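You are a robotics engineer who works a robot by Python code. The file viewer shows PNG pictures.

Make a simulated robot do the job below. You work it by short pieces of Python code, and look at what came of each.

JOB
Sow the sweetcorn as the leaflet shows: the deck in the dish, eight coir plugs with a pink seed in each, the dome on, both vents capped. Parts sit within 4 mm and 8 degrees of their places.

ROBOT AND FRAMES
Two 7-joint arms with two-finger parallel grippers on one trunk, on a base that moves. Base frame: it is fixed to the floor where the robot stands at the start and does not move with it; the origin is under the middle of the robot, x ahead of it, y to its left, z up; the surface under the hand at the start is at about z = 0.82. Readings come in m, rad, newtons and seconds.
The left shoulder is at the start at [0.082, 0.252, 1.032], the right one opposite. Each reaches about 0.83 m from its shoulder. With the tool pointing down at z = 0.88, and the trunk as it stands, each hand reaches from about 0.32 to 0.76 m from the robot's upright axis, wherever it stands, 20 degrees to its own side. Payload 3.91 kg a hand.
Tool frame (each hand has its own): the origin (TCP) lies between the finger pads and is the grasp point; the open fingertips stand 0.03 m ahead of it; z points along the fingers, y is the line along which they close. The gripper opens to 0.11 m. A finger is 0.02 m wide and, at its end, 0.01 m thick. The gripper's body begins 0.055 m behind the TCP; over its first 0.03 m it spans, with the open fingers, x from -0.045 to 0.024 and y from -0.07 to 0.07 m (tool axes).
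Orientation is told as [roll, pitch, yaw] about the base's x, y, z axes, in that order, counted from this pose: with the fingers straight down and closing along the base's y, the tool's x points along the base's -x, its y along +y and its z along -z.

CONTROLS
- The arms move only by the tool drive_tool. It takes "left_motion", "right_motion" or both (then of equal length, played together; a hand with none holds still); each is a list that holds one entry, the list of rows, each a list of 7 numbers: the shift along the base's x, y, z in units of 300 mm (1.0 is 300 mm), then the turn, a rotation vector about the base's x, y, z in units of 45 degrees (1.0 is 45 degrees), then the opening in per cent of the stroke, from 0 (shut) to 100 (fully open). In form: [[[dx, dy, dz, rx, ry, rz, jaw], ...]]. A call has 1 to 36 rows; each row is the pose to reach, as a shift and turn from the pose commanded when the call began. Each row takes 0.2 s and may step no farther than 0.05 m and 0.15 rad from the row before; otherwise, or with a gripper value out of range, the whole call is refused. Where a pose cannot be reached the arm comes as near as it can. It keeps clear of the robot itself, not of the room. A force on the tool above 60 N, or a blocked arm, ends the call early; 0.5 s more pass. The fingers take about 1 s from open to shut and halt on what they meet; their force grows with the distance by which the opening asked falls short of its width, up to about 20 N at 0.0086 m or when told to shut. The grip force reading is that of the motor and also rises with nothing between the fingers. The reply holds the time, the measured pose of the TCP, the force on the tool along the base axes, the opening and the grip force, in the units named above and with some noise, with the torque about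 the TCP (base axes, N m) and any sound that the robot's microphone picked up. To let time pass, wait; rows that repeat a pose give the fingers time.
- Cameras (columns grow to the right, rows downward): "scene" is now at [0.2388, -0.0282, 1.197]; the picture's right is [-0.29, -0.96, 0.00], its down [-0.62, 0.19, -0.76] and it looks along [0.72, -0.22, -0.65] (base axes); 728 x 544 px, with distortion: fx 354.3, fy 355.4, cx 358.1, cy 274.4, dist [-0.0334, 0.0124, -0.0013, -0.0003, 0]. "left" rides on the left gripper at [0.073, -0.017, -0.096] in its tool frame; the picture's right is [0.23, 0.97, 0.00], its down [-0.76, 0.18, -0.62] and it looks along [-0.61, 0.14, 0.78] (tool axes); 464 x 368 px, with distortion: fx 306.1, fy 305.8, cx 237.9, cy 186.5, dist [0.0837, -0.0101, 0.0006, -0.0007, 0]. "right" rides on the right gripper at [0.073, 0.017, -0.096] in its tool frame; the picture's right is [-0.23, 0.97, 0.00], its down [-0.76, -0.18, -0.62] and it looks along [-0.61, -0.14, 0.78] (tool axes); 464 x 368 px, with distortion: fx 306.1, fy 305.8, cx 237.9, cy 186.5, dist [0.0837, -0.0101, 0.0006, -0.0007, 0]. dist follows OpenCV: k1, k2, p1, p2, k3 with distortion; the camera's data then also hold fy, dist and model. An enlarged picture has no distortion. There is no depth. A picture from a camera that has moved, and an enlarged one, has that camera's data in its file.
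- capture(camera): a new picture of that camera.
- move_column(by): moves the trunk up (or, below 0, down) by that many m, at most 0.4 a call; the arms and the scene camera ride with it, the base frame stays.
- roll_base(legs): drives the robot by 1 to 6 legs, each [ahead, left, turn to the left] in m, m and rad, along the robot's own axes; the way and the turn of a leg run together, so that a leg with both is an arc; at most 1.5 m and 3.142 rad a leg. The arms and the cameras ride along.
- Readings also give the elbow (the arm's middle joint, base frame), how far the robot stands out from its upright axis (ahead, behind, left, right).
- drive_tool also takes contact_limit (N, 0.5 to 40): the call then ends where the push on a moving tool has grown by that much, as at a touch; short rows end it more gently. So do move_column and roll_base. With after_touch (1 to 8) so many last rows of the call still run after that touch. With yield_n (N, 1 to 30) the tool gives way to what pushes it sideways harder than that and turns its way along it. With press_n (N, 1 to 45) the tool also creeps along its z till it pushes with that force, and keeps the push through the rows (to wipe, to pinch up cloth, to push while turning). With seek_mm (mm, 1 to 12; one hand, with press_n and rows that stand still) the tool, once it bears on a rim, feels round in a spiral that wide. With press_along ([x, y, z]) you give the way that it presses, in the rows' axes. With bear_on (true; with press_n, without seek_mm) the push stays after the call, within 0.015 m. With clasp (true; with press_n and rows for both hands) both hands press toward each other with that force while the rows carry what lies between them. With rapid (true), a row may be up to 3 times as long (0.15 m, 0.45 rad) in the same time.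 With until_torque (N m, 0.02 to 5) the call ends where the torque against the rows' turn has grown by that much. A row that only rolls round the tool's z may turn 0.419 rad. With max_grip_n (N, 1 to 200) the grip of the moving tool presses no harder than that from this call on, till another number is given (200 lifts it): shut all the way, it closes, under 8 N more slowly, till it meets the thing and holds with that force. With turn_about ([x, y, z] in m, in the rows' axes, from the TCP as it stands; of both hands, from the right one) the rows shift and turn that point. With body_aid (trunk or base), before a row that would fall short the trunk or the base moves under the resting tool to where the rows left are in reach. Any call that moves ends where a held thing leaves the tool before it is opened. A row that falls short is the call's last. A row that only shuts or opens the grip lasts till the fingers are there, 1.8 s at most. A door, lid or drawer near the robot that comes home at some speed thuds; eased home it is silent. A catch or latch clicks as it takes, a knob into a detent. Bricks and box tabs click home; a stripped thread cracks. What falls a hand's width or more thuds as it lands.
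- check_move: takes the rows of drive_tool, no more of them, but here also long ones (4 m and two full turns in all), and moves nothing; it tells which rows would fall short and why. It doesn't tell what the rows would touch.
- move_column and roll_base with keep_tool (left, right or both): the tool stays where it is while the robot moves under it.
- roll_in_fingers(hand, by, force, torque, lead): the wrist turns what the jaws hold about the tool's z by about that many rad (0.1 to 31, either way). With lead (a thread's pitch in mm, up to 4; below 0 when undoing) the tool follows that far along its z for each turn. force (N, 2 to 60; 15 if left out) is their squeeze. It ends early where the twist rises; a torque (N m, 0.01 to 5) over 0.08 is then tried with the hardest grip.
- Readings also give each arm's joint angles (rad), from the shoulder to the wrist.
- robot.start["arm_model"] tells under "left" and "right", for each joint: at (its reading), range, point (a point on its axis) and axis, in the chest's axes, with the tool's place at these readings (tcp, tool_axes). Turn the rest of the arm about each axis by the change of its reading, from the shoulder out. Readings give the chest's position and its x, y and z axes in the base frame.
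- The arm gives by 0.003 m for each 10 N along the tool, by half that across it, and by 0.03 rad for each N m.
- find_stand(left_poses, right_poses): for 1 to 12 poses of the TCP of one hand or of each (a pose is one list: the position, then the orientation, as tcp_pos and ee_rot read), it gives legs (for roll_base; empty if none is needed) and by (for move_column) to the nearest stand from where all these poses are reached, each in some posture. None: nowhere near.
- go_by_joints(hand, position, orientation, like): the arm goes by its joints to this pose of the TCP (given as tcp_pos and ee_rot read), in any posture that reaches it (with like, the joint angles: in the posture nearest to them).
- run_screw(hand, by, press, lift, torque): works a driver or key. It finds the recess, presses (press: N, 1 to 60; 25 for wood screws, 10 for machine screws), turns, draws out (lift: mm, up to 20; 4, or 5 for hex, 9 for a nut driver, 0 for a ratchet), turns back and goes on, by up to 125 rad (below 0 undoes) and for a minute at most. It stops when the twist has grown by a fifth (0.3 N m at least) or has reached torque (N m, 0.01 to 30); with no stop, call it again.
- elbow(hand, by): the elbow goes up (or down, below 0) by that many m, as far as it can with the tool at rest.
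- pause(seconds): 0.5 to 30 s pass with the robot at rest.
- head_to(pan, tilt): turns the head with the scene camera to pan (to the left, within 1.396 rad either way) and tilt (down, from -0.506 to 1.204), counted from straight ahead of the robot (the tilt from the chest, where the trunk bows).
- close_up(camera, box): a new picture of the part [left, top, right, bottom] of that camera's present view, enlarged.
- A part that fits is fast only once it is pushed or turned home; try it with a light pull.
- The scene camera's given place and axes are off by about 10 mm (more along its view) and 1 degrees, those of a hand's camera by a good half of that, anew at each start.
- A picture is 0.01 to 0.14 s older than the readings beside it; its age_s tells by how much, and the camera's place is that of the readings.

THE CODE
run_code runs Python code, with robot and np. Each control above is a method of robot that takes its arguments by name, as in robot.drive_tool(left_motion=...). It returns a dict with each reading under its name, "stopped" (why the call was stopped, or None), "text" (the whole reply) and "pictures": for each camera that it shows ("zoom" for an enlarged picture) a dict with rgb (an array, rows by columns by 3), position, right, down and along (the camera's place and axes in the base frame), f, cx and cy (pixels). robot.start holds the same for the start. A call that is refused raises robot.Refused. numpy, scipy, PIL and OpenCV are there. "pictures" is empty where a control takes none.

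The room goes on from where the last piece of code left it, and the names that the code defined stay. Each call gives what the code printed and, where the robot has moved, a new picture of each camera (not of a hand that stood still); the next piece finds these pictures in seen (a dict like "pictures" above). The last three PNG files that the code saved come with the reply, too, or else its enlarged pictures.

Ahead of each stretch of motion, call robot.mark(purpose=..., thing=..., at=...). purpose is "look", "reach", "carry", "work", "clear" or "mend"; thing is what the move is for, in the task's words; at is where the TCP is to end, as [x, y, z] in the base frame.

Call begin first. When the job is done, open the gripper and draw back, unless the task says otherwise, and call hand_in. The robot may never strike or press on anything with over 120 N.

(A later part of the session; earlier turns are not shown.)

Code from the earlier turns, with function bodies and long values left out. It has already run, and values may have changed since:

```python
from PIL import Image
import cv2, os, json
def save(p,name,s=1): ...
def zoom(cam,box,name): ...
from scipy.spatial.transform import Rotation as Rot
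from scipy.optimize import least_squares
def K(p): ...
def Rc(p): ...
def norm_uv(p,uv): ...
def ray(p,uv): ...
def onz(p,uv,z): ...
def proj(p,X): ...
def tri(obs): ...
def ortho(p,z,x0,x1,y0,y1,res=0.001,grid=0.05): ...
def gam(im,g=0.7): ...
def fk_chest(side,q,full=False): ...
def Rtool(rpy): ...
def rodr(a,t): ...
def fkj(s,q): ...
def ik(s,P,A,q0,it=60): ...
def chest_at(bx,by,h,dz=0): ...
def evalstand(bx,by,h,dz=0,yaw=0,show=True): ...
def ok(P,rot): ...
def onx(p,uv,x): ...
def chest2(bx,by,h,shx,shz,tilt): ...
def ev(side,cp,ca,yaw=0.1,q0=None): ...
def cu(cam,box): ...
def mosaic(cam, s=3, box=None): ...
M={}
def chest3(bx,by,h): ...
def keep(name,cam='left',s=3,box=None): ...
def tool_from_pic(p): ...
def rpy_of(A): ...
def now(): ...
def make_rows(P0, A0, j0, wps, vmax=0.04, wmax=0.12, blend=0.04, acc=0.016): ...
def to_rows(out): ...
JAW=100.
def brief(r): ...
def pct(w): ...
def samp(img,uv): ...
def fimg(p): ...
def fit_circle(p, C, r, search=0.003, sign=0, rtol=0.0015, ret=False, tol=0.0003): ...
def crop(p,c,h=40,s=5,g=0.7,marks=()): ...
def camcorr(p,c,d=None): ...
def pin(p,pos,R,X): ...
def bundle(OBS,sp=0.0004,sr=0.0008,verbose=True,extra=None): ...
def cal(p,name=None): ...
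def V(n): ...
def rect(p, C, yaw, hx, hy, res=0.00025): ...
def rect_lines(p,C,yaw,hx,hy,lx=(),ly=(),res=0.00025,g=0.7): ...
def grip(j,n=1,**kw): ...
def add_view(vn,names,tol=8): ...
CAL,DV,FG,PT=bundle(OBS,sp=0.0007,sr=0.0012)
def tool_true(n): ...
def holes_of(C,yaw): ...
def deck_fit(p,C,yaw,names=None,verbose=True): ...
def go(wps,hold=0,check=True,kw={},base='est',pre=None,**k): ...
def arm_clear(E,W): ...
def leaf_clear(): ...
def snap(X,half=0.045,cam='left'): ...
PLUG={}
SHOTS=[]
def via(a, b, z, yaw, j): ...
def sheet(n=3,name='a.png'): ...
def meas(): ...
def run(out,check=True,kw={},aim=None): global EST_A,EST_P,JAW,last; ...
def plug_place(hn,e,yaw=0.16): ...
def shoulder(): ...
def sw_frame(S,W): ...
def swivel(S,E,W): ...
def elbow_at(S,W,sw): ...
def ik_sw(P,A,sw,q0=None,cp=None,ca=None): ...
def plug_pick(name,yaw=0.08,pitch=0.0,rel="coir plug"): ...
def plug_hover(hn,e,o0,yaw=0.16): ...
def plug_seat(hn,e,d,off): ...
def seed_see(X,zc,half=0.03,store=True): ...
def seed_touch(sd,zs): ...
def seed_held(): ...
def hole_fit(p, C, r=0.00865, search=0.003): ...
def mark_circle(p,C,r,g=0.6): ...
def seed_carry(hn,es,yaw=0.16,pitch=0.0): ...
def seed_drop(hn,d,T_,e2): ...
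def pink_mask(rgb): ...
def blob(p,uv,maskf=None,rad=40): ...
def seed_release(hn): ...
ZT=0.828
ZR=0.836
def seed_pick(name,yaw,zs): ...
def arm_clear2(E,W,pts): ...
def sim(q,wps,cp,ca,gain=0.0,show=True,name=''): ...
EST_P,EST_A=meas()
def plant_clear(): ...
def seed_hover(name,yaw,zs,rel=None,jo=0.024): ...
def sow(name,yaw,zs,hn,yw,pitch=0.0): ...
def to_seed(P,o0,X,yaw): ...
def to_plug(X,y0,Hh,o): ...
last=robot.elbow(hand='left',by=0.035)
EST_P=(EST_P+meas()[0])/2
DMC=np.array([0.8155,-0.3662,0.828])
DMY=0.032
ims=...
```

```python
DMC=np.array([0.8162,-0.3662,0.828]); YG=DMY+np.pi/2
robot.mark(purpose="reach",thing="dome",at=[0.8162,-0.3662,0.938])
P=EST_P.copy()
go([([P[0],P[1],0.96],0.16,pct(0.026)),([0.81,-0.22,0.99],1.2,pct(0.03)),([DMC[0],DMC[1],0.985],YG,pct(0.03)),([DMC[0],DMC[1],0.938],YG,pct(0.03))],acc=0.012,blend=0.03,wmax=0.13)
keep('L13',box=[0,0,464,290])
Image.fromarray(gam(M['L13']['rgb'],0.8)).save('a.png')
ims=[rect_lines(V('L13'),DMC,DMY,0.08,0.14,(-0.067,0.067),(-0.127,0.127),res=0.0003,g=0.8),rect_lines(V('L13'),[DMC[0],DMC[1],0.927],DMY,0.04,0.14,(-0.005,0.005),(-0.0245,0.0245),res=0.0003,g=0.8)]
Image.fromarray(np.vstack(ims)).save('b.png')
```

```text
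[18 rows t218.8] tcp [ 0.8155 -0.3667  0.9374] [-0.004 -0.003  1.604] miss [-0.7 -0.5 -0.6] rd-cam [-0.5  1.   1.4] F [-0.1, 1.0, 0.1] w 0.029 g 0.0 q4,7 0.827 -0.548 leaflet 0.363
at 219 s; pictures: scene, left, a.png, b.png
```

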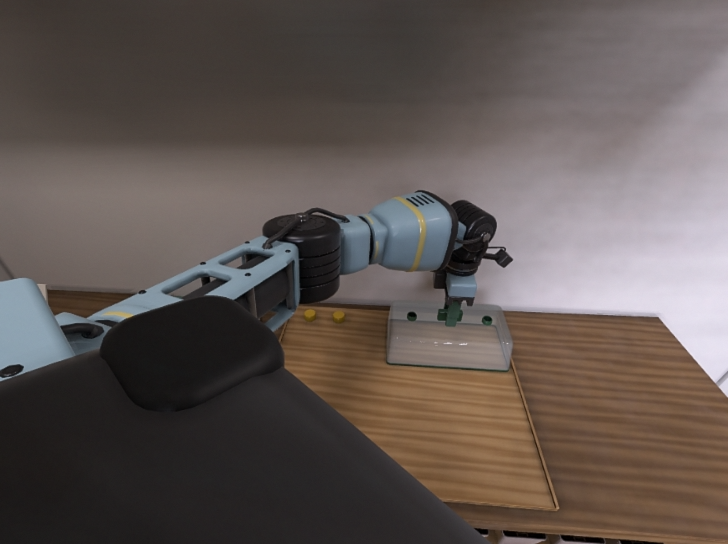

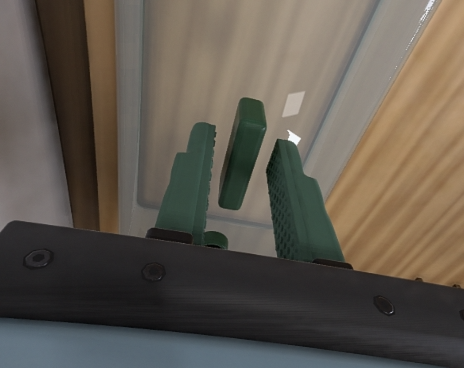

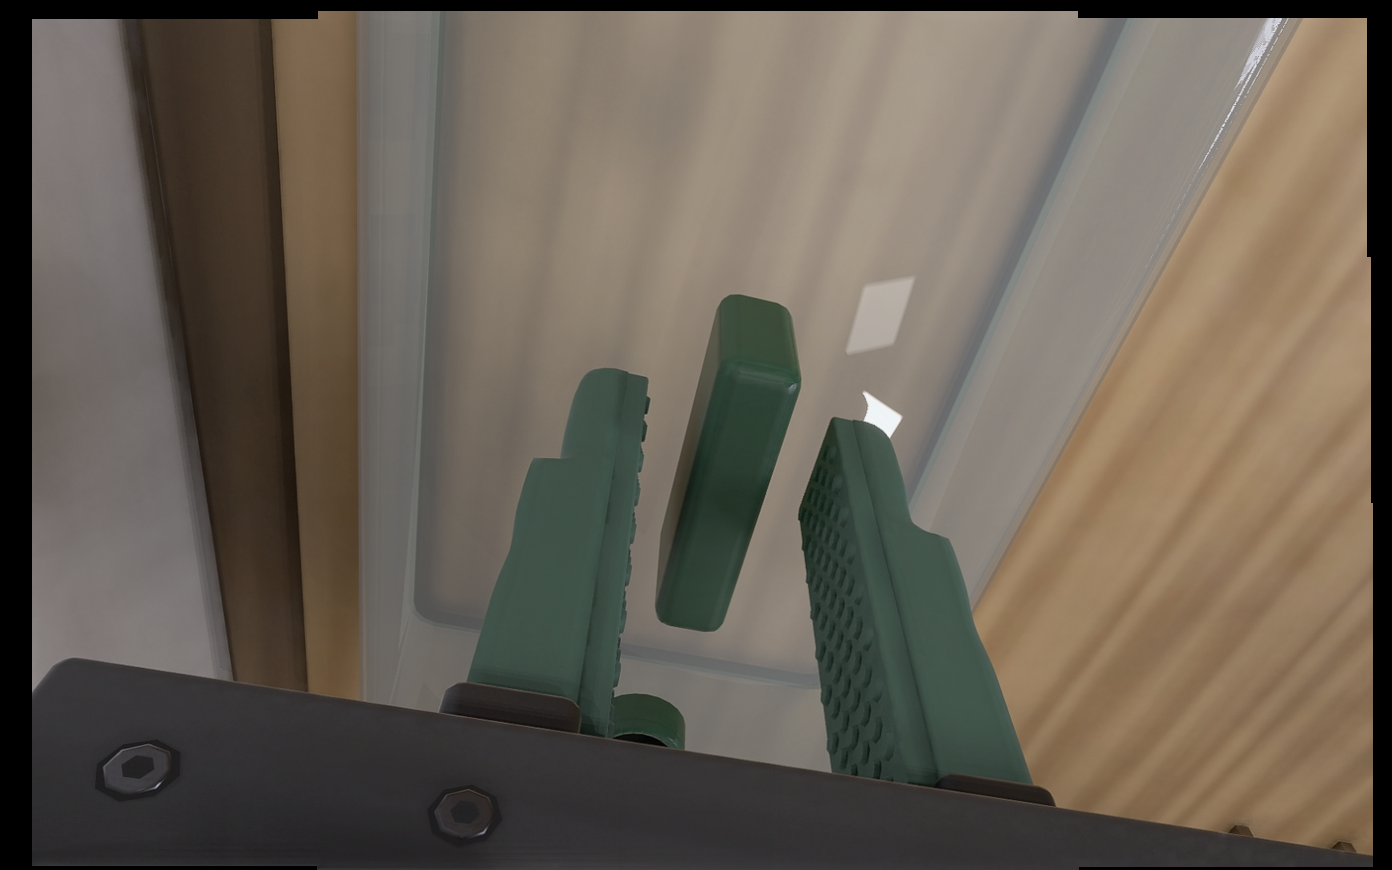

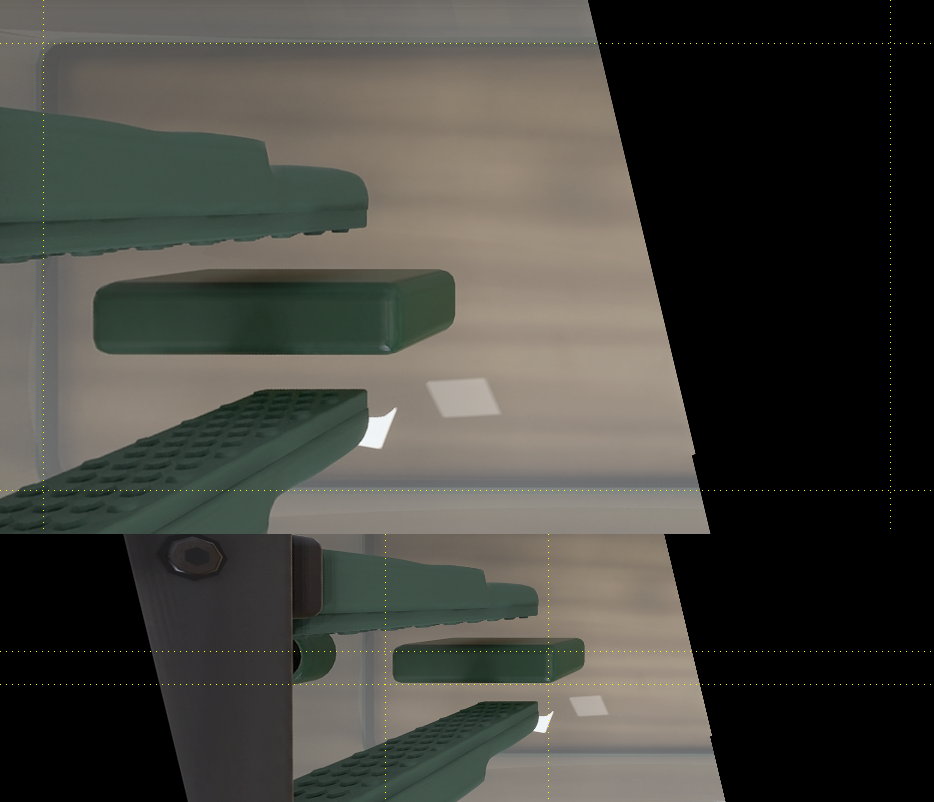

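```python
grip(0,max_grip_n=200)
assert 0.006<last['left_width']<0.013
keep('L14',box=[0,0,464,290])
DC=np.array([0.7991,0.1997,0.867]); DY=0.157
robot.mark(purpose="carry",thing="dome",at=[0.7991,0.1997,0.967])
P=EST_P.copy(); o0=rpy_of(EST_A); o1=o0+[0,0,DY-DMY]
go([([P[0],P[1],1.015],o0,0),([0.805,-0.05,1.03],(o0+o1)/2,0),([DC[0],DC[1],1.025],o1,0),([DC[0],DC[1],0.984],o1,0)],acc=0.009,blend=0.04)
keep('L15',box=[0,0,464,290]); keep('S7','scene',5,[130,255,276,365])
Image.fromarray(gam(M['L15']['rgb'],0.7)).save('a.png'); Image.fromarray(gam(M['S7']['rgb'],0.7)).save('c.png')
Image.fromarray(gam(M['L14']['rgb'],0.8)).save('b.png')
```

```text
[1 rows t219.3] tcp [ 0.8168 -0.3659  0.9376] [-0.004 -0.002  1.605] miss None rd-cam [ 0.6 -0.7 -0.1] F [-0.1, 0.6, 0.0] w 0.0114 g 19.7 q4,7 0.819 -0.553 leaflet 0.364
[21 rows t223.9] tcp [0.8003 0.2001 0.9839] [-0.004 -0.     1.731] miss [ 1.2  0.4 -0.1] rd-cam [0.9 1.6 1.1] F [-0.2, 0.1, -1.2] w 0.0113 g 20.0 q4,7 1.239 -1.236 leaflet 0.103
at 224 s; pictures: scene, left, a.png, c.png, b.png
```

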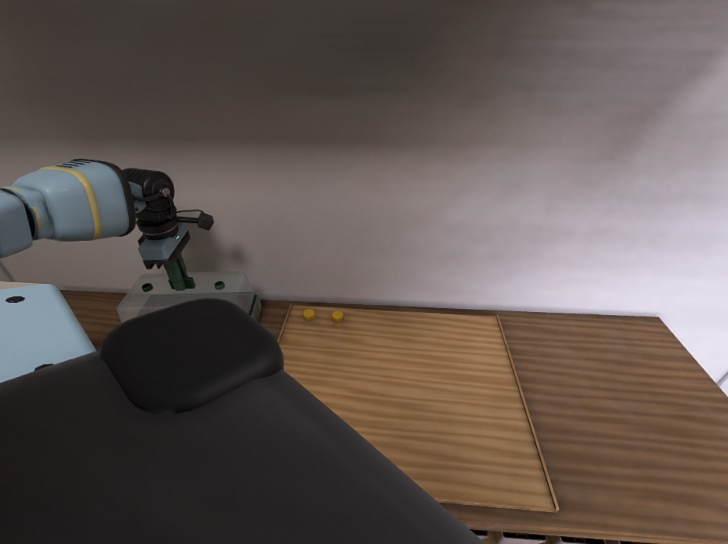

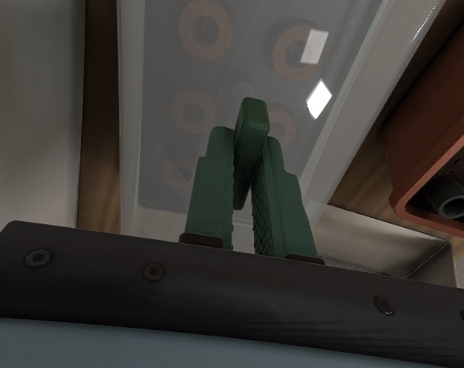

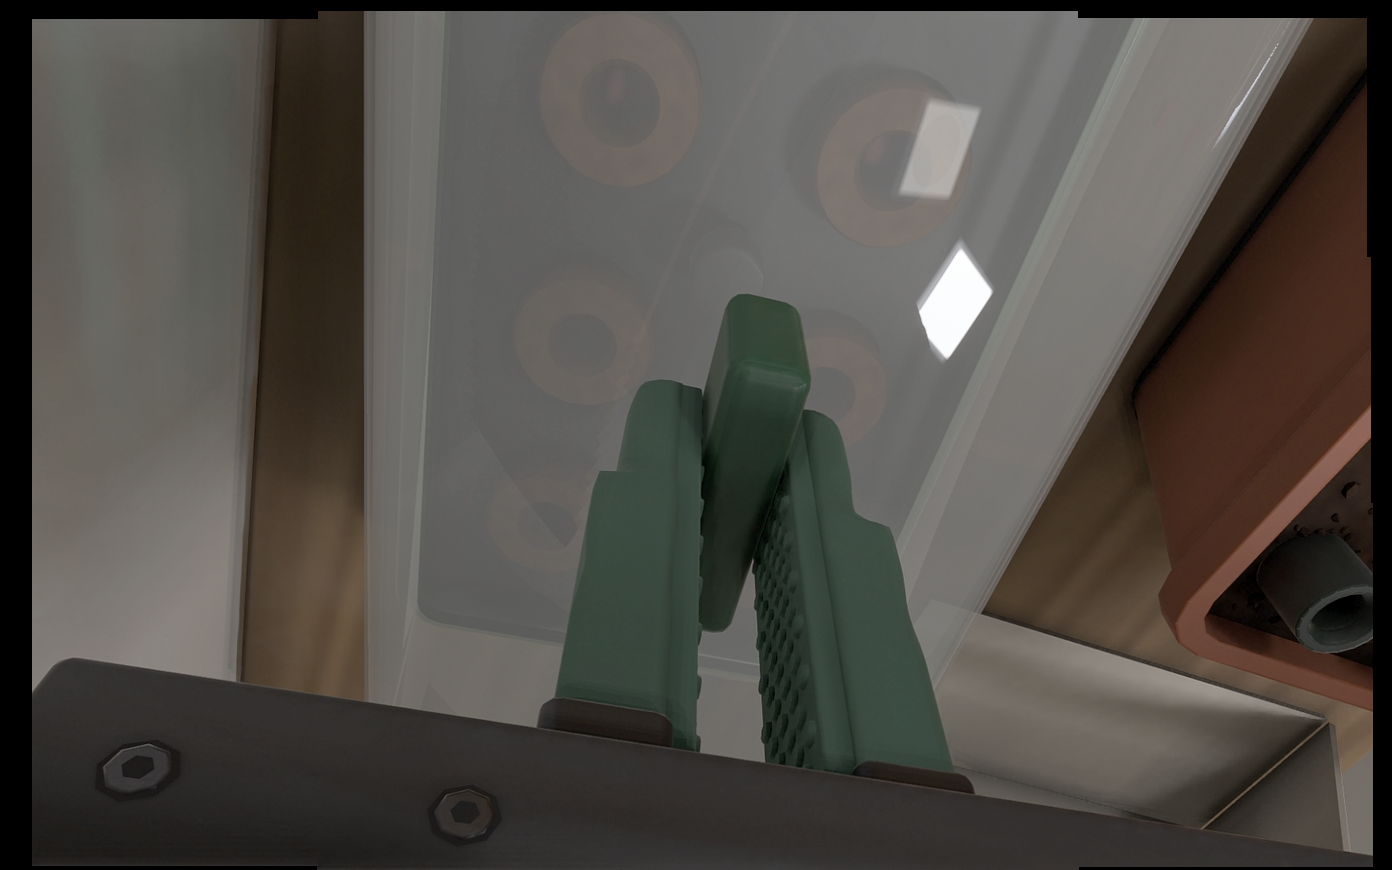

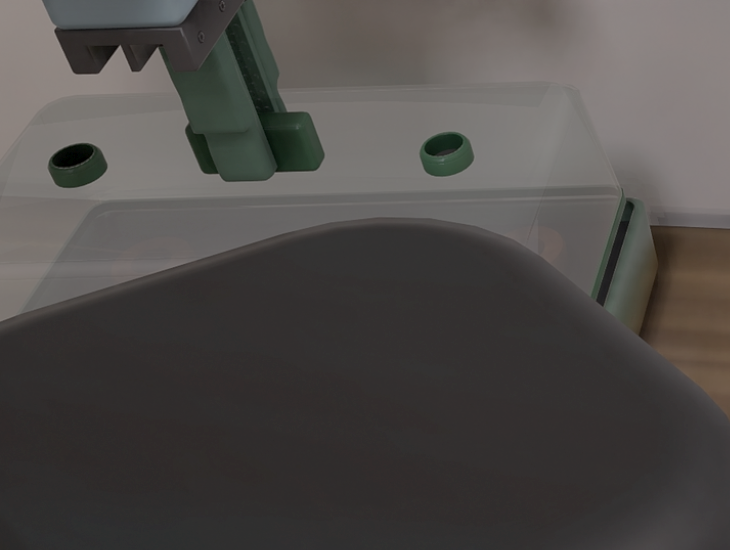

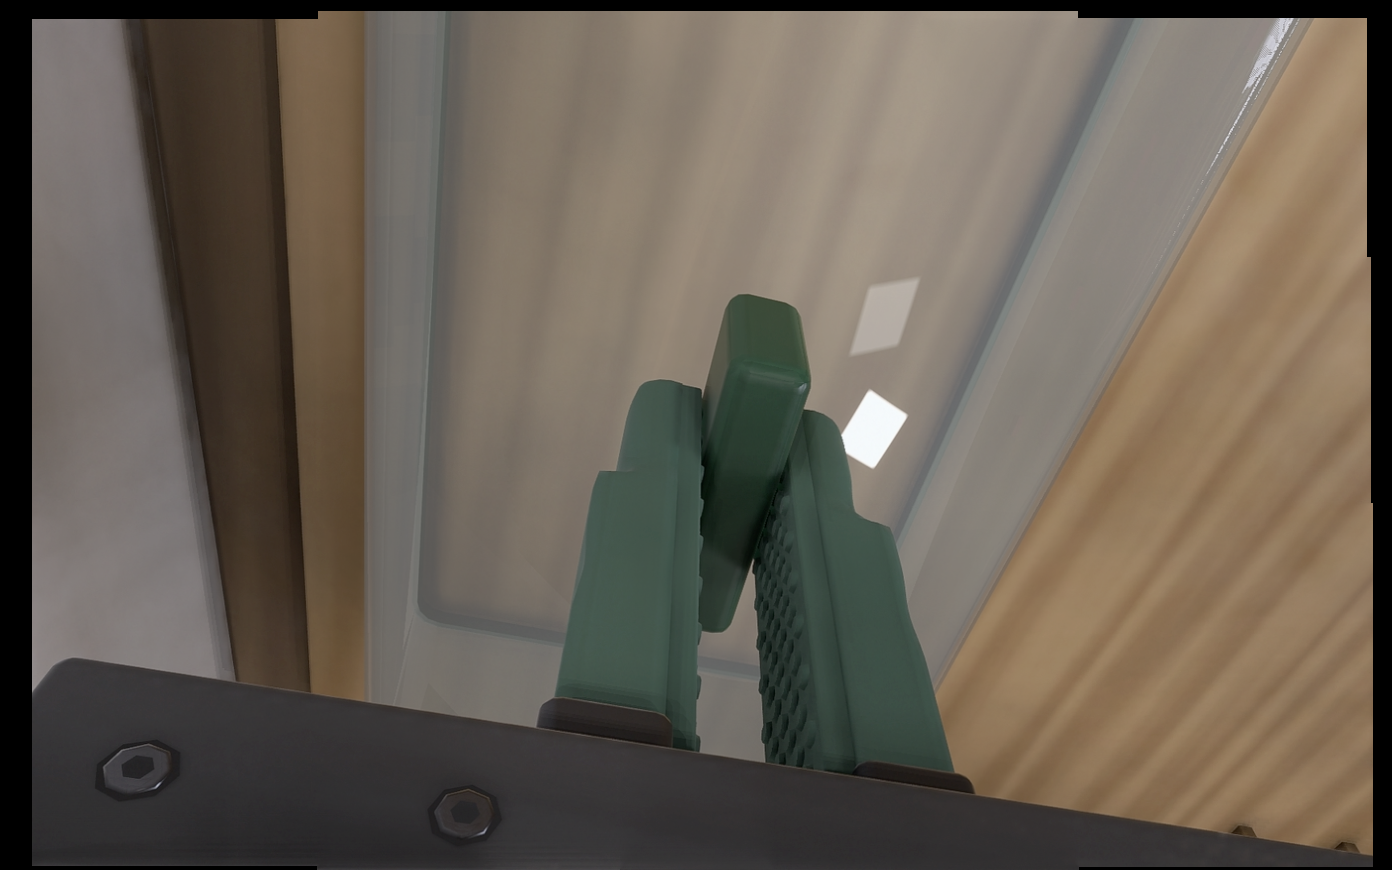

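```python
def chroma(p):
    f=cv2.GaussianBlur(p['rgb'].astype(np.float32),(0,0),1.0); c=(f[...,0]-f[...,2]); q=dict(p); q.pop('fl',None)
    q['rgb']=np.repeat(np.clip(c*12+40,1,255)[...,None],3,2).astype(np.uint8); return q
pc=chroma(V('L15')); a=[];b=[]
for k in ('F3','N3','F2','N2','F1'):
    for r0,sg in ((0.00868,1),(0.0172,-1)):
        f=fit_circle(pc,PLUG[k],r0,0.003,sg,0.0005)
        if f is not None: print(k,r0,((f[0]-PLUG[k])*1000).round(1),'r%.4f'%f[1],f[2])
def stretch(im,lo=2,hi=98):
    l,h=np.percentile(im[im.sum(2)>20],[lo,hi]); return np.clip((im.astype(float)-l)/(h-l)*255,0,255).astype(np.uint8)
P14,A14=tool_from_pic(M['L14']); P15,A15=tool_from_pic(M['L15']); print(P14,rpy_of(A14),P15,rpy_of(A15))
im1=rect_lines(V('L14'),DMC+[0,0,0.002],DMY,0.08,0.14,(-0.067,0.067),(-0.127,0.127),res=0.0002,g=1)[:,:950]
zf=0.830+P15[2]-P14[2]
im2=rect_lines(V('L15'),[DC[0],DC[1],zf],DY,0.08,0.14,(-0.067,0.067),(-0.127,0.127),res=0.0002,g=1)[:,:950]
Image.fromarray(np.hstack([stretch(im1,25,95),stretch(im2,35,97)])).save('a.png'); Image.fromarray(pc['rgb']).save('b.png')
```

```text
F3 0.00868 [ 0.3 -1.5  0. ] r0.0086 71
F3 0.0172 [-0.  -1.7  0. ] r0.0172 60
N3 0.00868 [ 0.7 -1.2  0. ] r0.0086 69
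N3 0.0172 [ 0.7 -1.3  0. ] r0.0170 60
F2 0.00868 [ 0.4 -1.6  0. ] r0.0085 72
F2 0.0172 [ 0.4 -1.7  0. ] r0.0169 55
N2 0.00868 [ 1.1 -1.5  0. ] r0.0087 38
N2 0.0172 [ 0.8 -1.7  0. ] r0.0169 35
F1 0.00868 [ 0.6 -1.8  0. ] r0.0085 65
F1 0.0172 [ 0.8 -1.8  0. ] r0.0167 48
[ 0.8165 -0.3656  0.9377] [-0.0031 -0.0002  1.6041] [0.7998 0.1993 0.9834] [-0.003   0.0021  1.7302]
at 224 s; pictures: a.png, b.png
```

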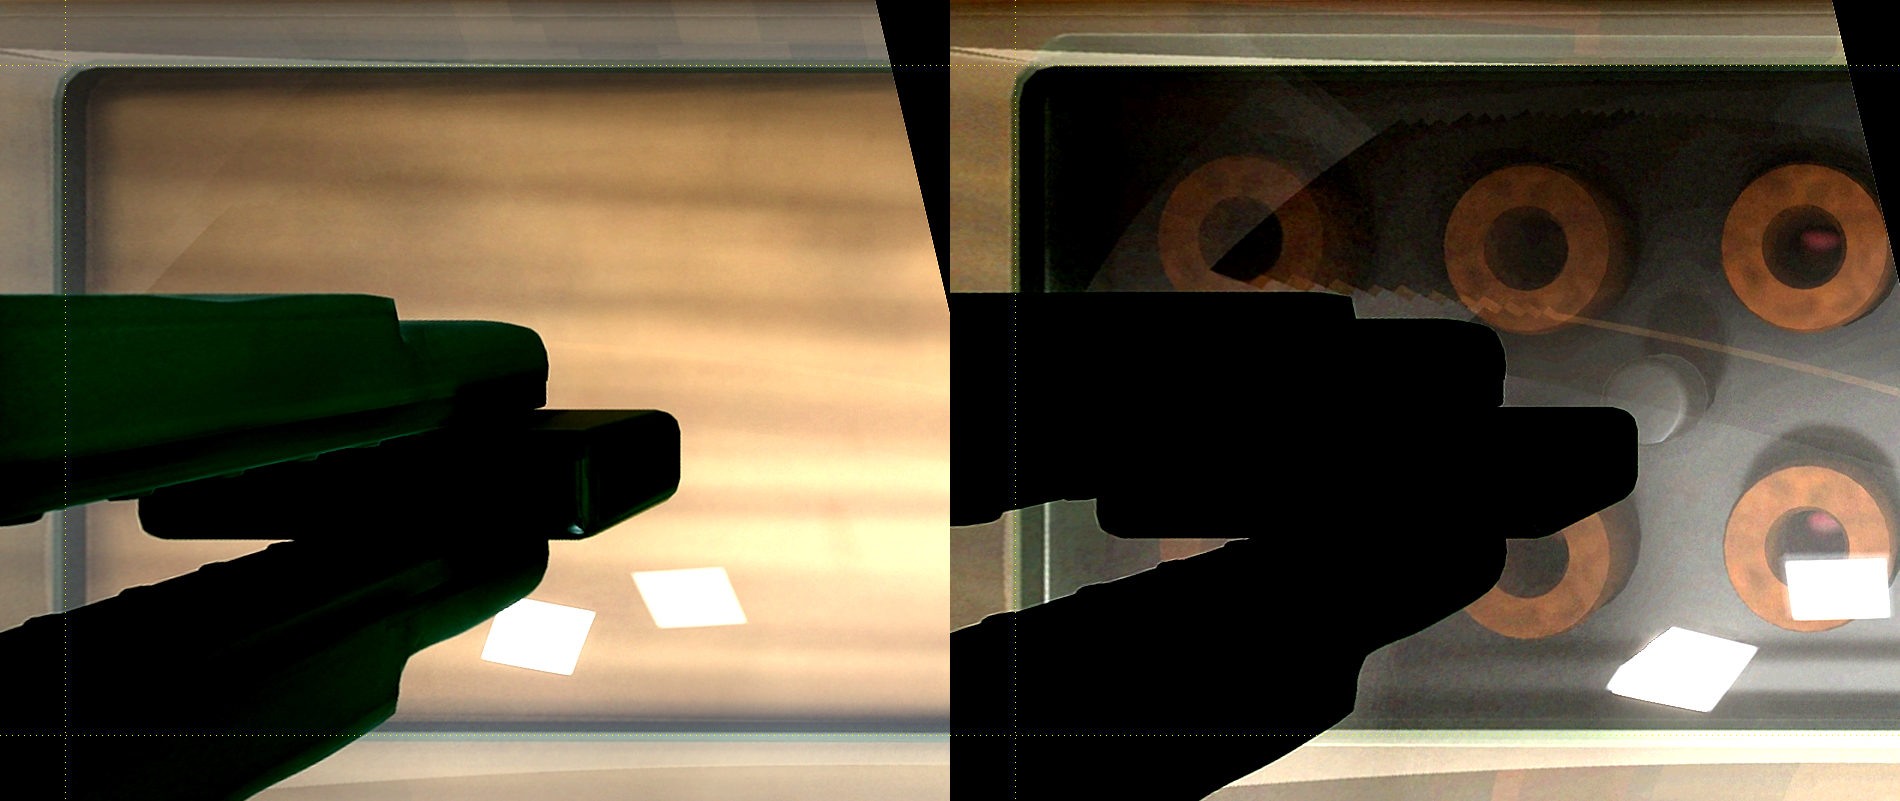

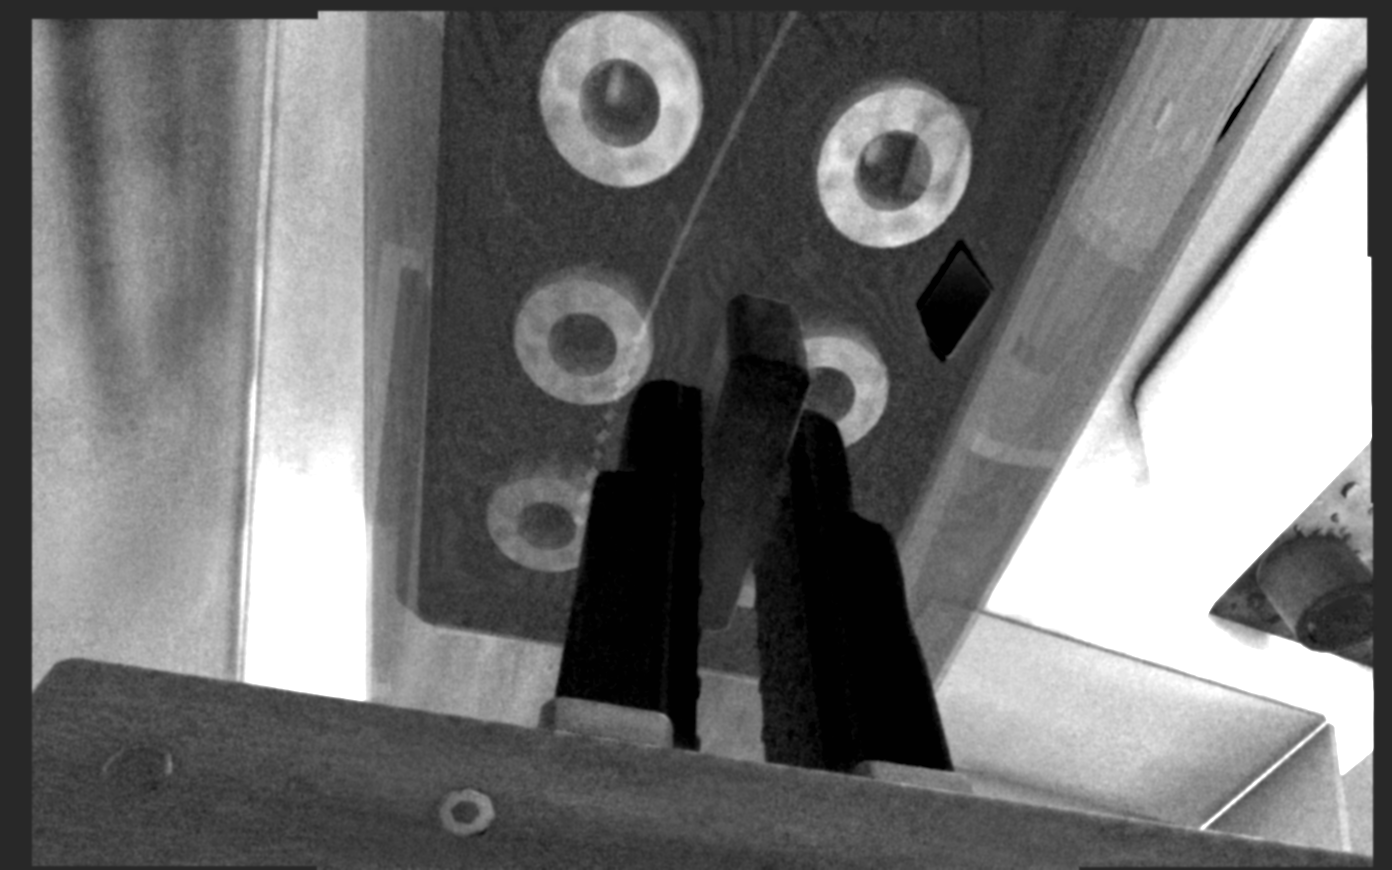

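```python
P=EST_P.copy(); o=rpy_of(EST_A)+[0,0,-0.002]
go([([P[0]+0.0004,P[1]-0.0003,P[2]-0.004],o,0),([P[0]+0.0004,P[1]-0.0003,0.962],o,0)],vmax=0.003,acc=0.003,blend=0.002,kw=dict(contact_limit=3))
print(last['left_moment'])
keep('L16',box=[0,0,464,290]); keep('S8','scene',5,[130,255,276,365])
Image.fromarray(gam(M['S8']['rgb'],0.7)).save('c.png')
im2=rect_lines(V('L16'),[DC[0],DC[1],0.866],DY,0.085,0.145,(-0.0747,0.0747),(-0.134,0.134),res=0.0002,g=1)[:,:1000]
Image.fromarray(stretch(im2,15,97)).save('a.png')
```

```text
[9 rows t226.2] tcp [0.8006 0.1997 0.966 ] [-0.003 -0.003  1.73 ] miss [0.8 0.2 4. ] rd-cam [-2.   2.1  0. ] F [-0.3, -0.1, 1.1] w 0.0114 g 19.7 q4,7 1.222 -1.243 leaflet 0.095
  STOP stopped in row 9 (left hand): the force on the tool changed by as much as was asked; the c
[-0.01, 0.1, -0.06]
at 226 s; pictures: scene, left, c.png, a.png
```

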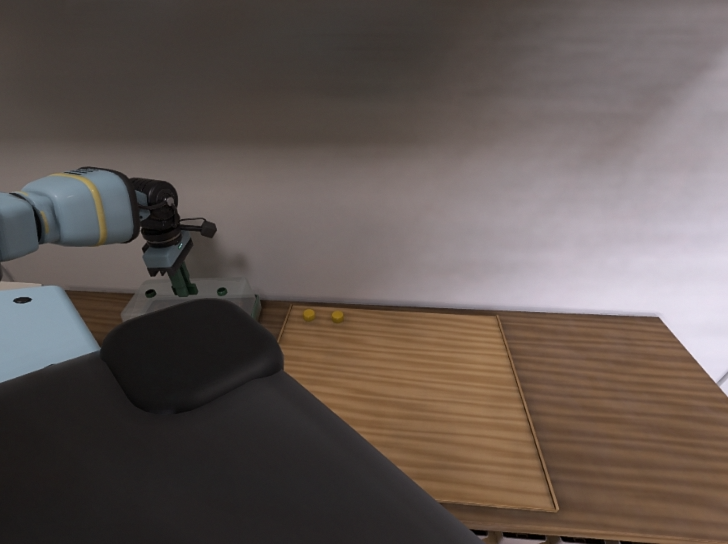

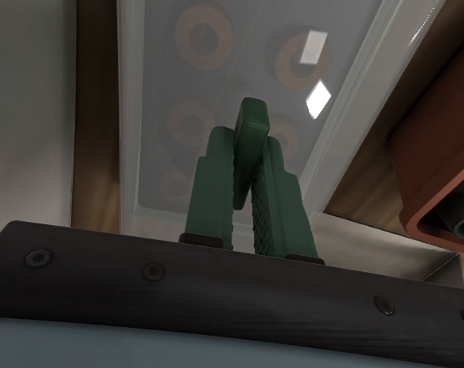

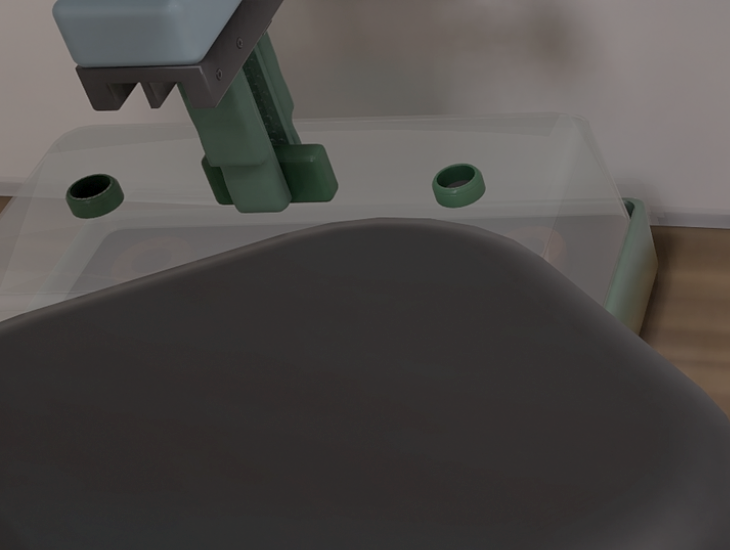

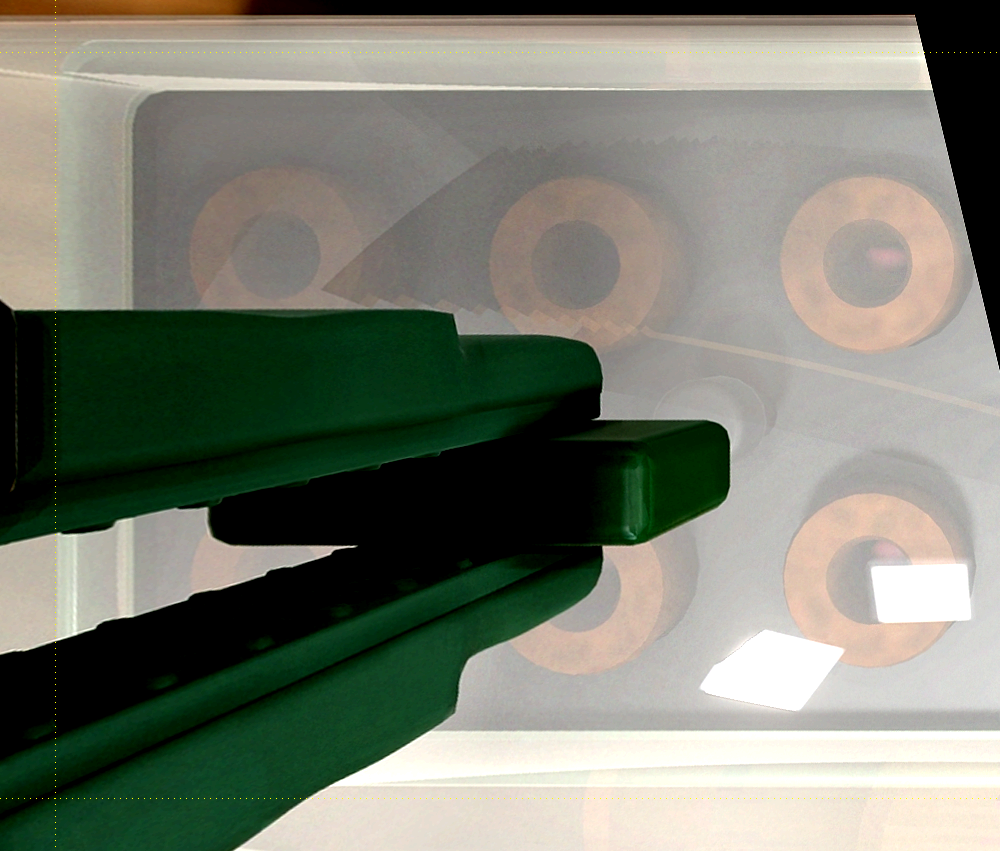

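```python
def yellow(rgb):
    f=cv2.GaussianBlur(rgb.astype(np.float32),(0,0),0.8)+0.5; return (f[...,1]>2.6*f[...,2])&(f[...,1]>0.62*f[...,0])&(f[...,0]>35)
from scipy.spatial import ConvexHull
def support(pts,dirs): return (pts@dirs.T).max(0)
DIRS=np.stack([np.cos(np.linspace(0,2*np.pi,48,endpoint=False)),np.sin(np.linspace(0,2*np.pi,48,endpoint=False))],1)
TH=np.linspace(0,2*np.pi,72,endpoint=False); RING=np.stack([np.cos(TH),np.sin(TH),0*TH],1)
def cyl_pts(c,z0,h,r,ch=0.001):
    return np.vstack([np.r_[c,z0]+r*RING,np.r_[c,z0+h-ch]+r*RING,np.r_[c,z0+h]+(r-ch)*RING])
def sil(p,X,maskf,rad=60):
    b=blob(p,proj(p,X)[0],maskf,rad)
    if b is None: return None
    v,u=np.nonzero(b[1]); return support(np.c_[u,v].astype(float),DIRS)+0.4
CAP={}
for nm,X,vs in (('c1',[0.862,-0.05,0.836],('L6','S3','S6')),('c2',[0.862,-0.115,0.836],('L6','L11','L1','R0','S3','S6'))):
    ob=[(V(n),sil(V(n),X,yellow)) for n in vs]; ob=[o_ for o_ in ob if o_[1] is not None]
    for p_,s_ in ob:
        s=least_squares(lambda x:support(pin(p_,p_['position'],Rc(p_),cyl_pts(x[:2],0.828,x[2],x[3])),DIRS)-s_,[X[0],X[1],0.015,0.014],x_scale=0.001,loss='soft_l1')
        print(nm,p_['cam'],s.x,'rms %.2f'%np.sqrt((s.fun**2).mean()))
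ims=[crop(M['L6'],proj(V('L6'),[0.862,-0.115,0.836])[0],100,3),crop(M['S8'],(95,195),50,6),crop(M['S8'],(458,185),50,6)]
Image.fromarray(np.hstack(ims)).save('a.png')
```

```text
c1 left [ 0.8658 -0.0496  0.0151  0.0133] rms 2.02
c1 scene [ 0.8656 -0.05    0.0144  0.0142] rms 0.44
c1 scene [ 0.8645 -0.0518  0.0146  0.0138] rms 0.41
c2 left [ 0.8677 -0.1193  0.015   0.0138] rms 1.00
c2 left [ 0.8683 -0.1209  0.0134  0.0142] rms 1.16
c2 left [ 0.868  -0.1201  0.0144  0.014 ] rms 0.37
c2 right [ 0.8675 -0.1199  0.0147  0.0137] rms 0.32
c2 scene [ 0.8674 -0.1196  0.014   0.0138] rms 0.26
c2 scene [ 0.8666 -0.1214  0.0144  0.0139] rms 0.31
at 226 s; pictures: a.png
```

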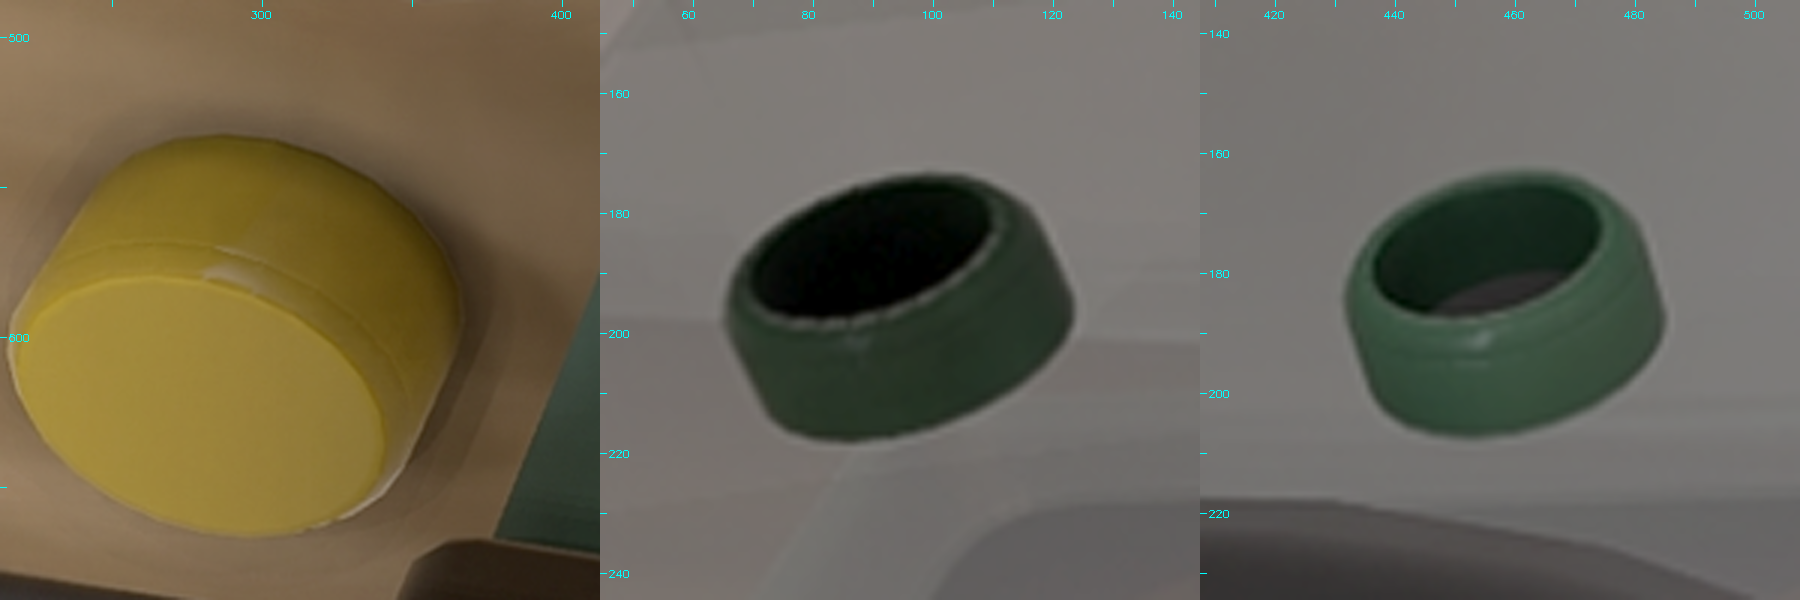

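```python
for uv in [(1300,762),(1050,745),(740,722)]: print('wall',onz(V('L11'),uv,0.824))
CAP={'c1':np.array([0.8657,-0.050]),'c2':np.array([0.8678,-0.120])}
Rz_=Rot.from_euler('z',0.157).as_matrix(); DOME=np.array([0.7997,0.1997,0.9325])
VENT={'L':DOME+Rz_@[0,0.077,0],'R':DOME+Rz_@[0,-0.077,0]}
def cap_fit(p,X,z0,free=False):
    s_=sil(p,np.r_[X[:2],z0+0.008],yellow,150)
    s=least_squares(lambda x:support(pin(p,p['position'],Rc(p),cyl_pts(x[:2],z0,0.0147,0.0139,0.0012)),DIRS)-s_,X[:2],x_scale=0.001,loss='soft_l1')
    return np.r_[s.x,z0],np.sqrt((s.fun**2).mean())
def cap_pick(nm,o,zup):
    o=np.array(o); P=EST_P.copy(); o0=rpy_of(EST_A); G=np.r_[CAP[nm],0.828]; T_=G+[0,0,0.004]-Rtool(o)@[0,0,0.03]+Rtool(o)@[0.0005,0,0]
    robot.mark(purpose="reach",thing="vent cap",at=[float(v) for v in T_])
    mid=(o0+2*o)/3 if abs(o0[2]-o[2])>0.8 else (o0+o)/2
    go([([P[0],P[1],zup],o0,JAW),([0.82,0.02,zup],mid,pct(0.04)),([T_[0]-0.005,T_[1],0.92],o,pct(0.04)),(T_,o,pct(0.04))],acc=0.010,blend=0.03,wmax=0.135)
    P,A=now(); p=snap(G+[0,0,0.008],0.04); SHOTS.append(gam(p['rgb'],0.7)); z0=0.828+P[2]-EST_P[2]; c,rms=cap_fit(p,G,z0); e=A.T@(c-P)
    print('cap foot in tool',(e*1000).round(1),'rms %.2f'%rms); return e
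robot.mark(purpose="clear",thing="dome",at=[float(v) for v in EST_P])
grip(pct(0.03))
OC=[0,-0.14,0.05]
try: ec=cap_pick('c1',OC,1.012)
finally: sheet(1)
p=cu('scene',[240,190,400,330]); Image.fromarray(gam(p['rgb'])).save('b.png')
```

```text
wall [ 0.924  -0.0305  0.824 ]
wall [ 0.9274 -0.0935  0.824 ]
wall [ 0.9308 -0.1689  0.824 ]
[1 rows t226.8] tcp [0.8007 0.1996 0.966 ] [-0.002 -0.002  1.729] miss None rd-cam [-1.9  2.2  0. ] F [-0.9, -1.0, 0.4] w 0.0307 g 0.0 q4,7 1.222 -1.241 leaflet 0.097
[19 rows t231.1] tcp [ 0.8616 -0.0501  0.8603] [ 0.004 -0.137  0.05 ] miss [ 0.6  0.1 -1.3] rd-cam [-1.2 -0.4  1.2] F [-0.3, 0.7, -0.9] w 0.0396 g 0.0 q4,7 1.208 -2.37 leaflet 0.138
cap foot in tool [ 0.1  0.5 33.5] rms 5.68
at 231 s; pictures: scene, left, a.png, b.png
```

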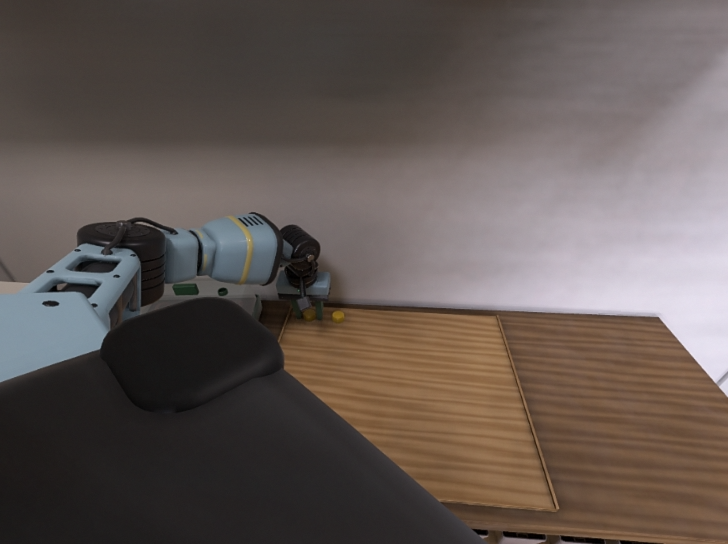

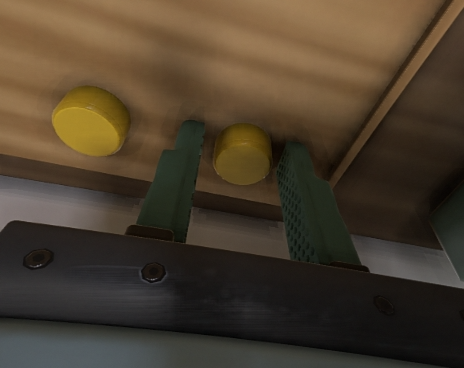

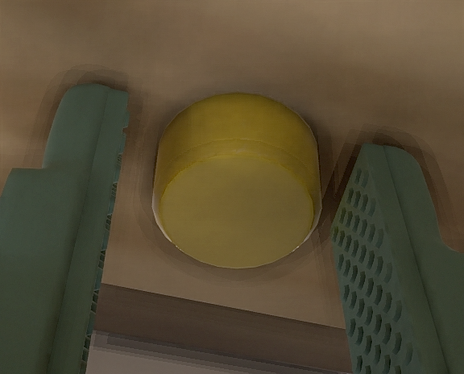

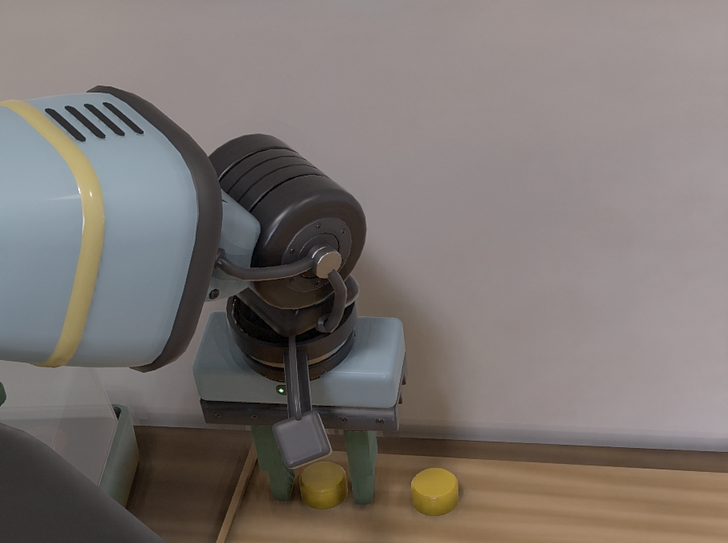

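```python
def yellow(rgb):
    f=cv2.GaussianBlur(rgb.astype(np.float32),(0,0),0.8)+0.5; return (f[...,1]>1.9*f[...,2])&(f[...,1]>0.68*f[...,0])&(f[...,0]>25)
def overlay(p,pts,g=0.7):
    im=np.ascontiguousarray(gam(p['rgb'],g))
    for u in proj(p,pts): cv2.circle(im,(int(round(u[0])),int(round(u[1]))),1,(255,0,0),-1)
    return im
def cap_in_hand(e0):
    P,A=now(); G=P+A@e0; p=snap(G+[0,0,0.008],0.035); c,rms=cap_fit(p,G,G[2])
    s_=sil(p,G+[0,0,0.008],yellow,150)
    s=least_squares(lambda x:support(pin(p,p['position'],Rc(p),cyl_pts(x[:2],G[2],x[2],x[3],0.0012)),DIRS)-s_,[c[0],c[1],0.0147,0.0139],x_scale=0.001,loss='soft_l1')
    e=A.T@(c-P); print('cap foot in tool',(e*1000).round(1),'rms %.2f'%rms,'free fit',(s.x[2:]*1000).round(1),((s.x[:2]-c[:2])*1000).round(1))
    SHOTS.append(overlay(p,cyl_pts(c[:2],c[2],0.0147,0.0139,0.0012)[::3])); return e
ec=cap_in_hand(ec)
grip(0,max_grip_n=12)
ec=cap_in_hand(ec); sheet(2)
```

```text
cap foot in tool [-0.1  0.7 33.6] rms 4.83 free fit [13.8 14.8] [0.8 0.2]
[1 rows t232.0] tcp [ 0.8616 -0.051   0.8629] [ 0.003 -0.139  0.05 ] miss None rd-cam [-0.8 -0.2  1.1] F [-0.2, -0.7, 0.5] w 0.0286 g 11.9 q4,7 1.211 -2.368 leaflet 0.140
cap foot in tool [-0.2  0.2 33.6] rms 6.39 free fit [15.3 14.4] [0.1 0. ]
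at 232 s; pictures: scene, left, a.png
```

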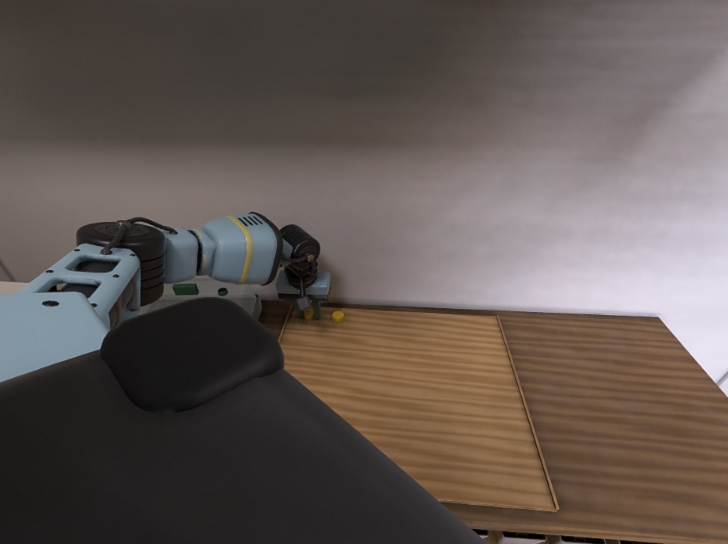

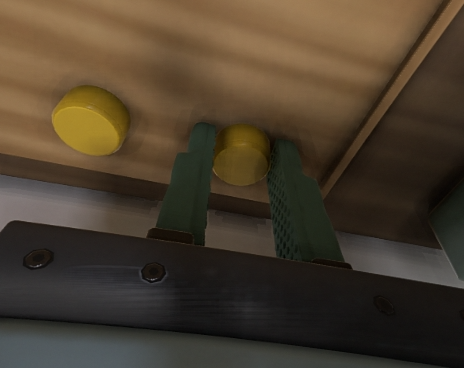

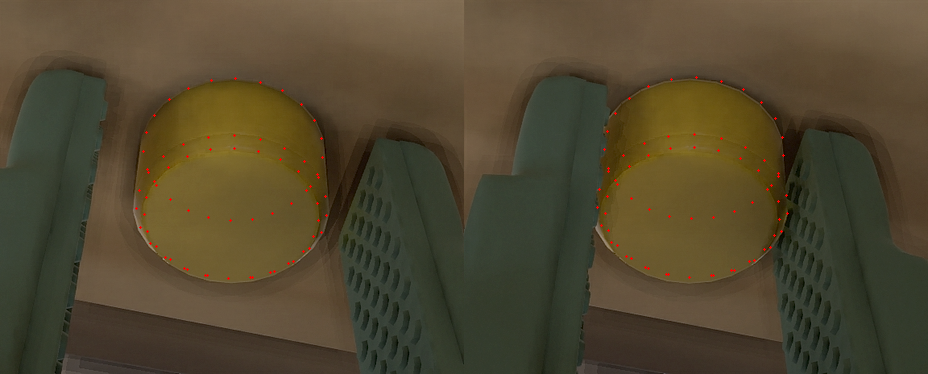

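```python
def green(rgb):
    f=cv2.GaussianBlur(rgb.astype(np.float32),(0,0),0.8)+0.5; return (f[...,1]>1.25*f[...,0])
def cap_hover(vn,e,yaw):
    P=EST_P.copy(); o0=rpy_of(EST_A); o=np.array([o0[0],o0[1],yaw]); off=Rtool(o)@e; T_=VENT[vn]-off
    robot.mark(purpose="carry",thing="vent cap",at=[float(v) for v in T_])
    go([([P[0]-0.003,P[1],0.92],o0,0),([0.825,min(P[1]+0.06,0.0),1.015],(2*o0+o)/3,0),([T_[0],T_[1],1.025],o,0),(T_+[0,0,0.032],o,0)],acc=0.011,blend=0.03)
    e2=cap_in_hand(e); P,A=now(); X=VENT[vn]+P-EST_P; p=snap(X+[0,0,0.012],0.035); return p,X,e2
ec[1]=0
pv,XV,e2=cap_hover('L',ec,0.5)
vent_pts=lambda X: np.vstack([X+0.01025*RING[::3],X+[0,0,0.011]+0.0082*RING[::3]])
SHOTS.append(overlay(pv,vent_pts(XV))); sheet(2)
Image.fromarray(cv2.resize(gam(pv['rgb'],0.7),None,fx=2,fy=2,interpolation=cv2.INTER_CUBIC)).save('b.png')
```

```text
[15 rows t235.4] tcp [0.7818 0.2737 0.9988] [ 0.004 -0.143  0.499] miss [-1.5  0.3  1.1] rd-cam [0.1 0.7 1.4] F [0.6, 0.0, -0.1] w 0.0286 g 12.1 q4,7 1.274 -2.562 leaflet 0.083
cap foot in tool [-0.6  0.  33.6] rms 2.49 free fit [17.3 13.2] [-0.9 -0.8]
at 235 s; pictures: scene, left, a.png, b.png
```

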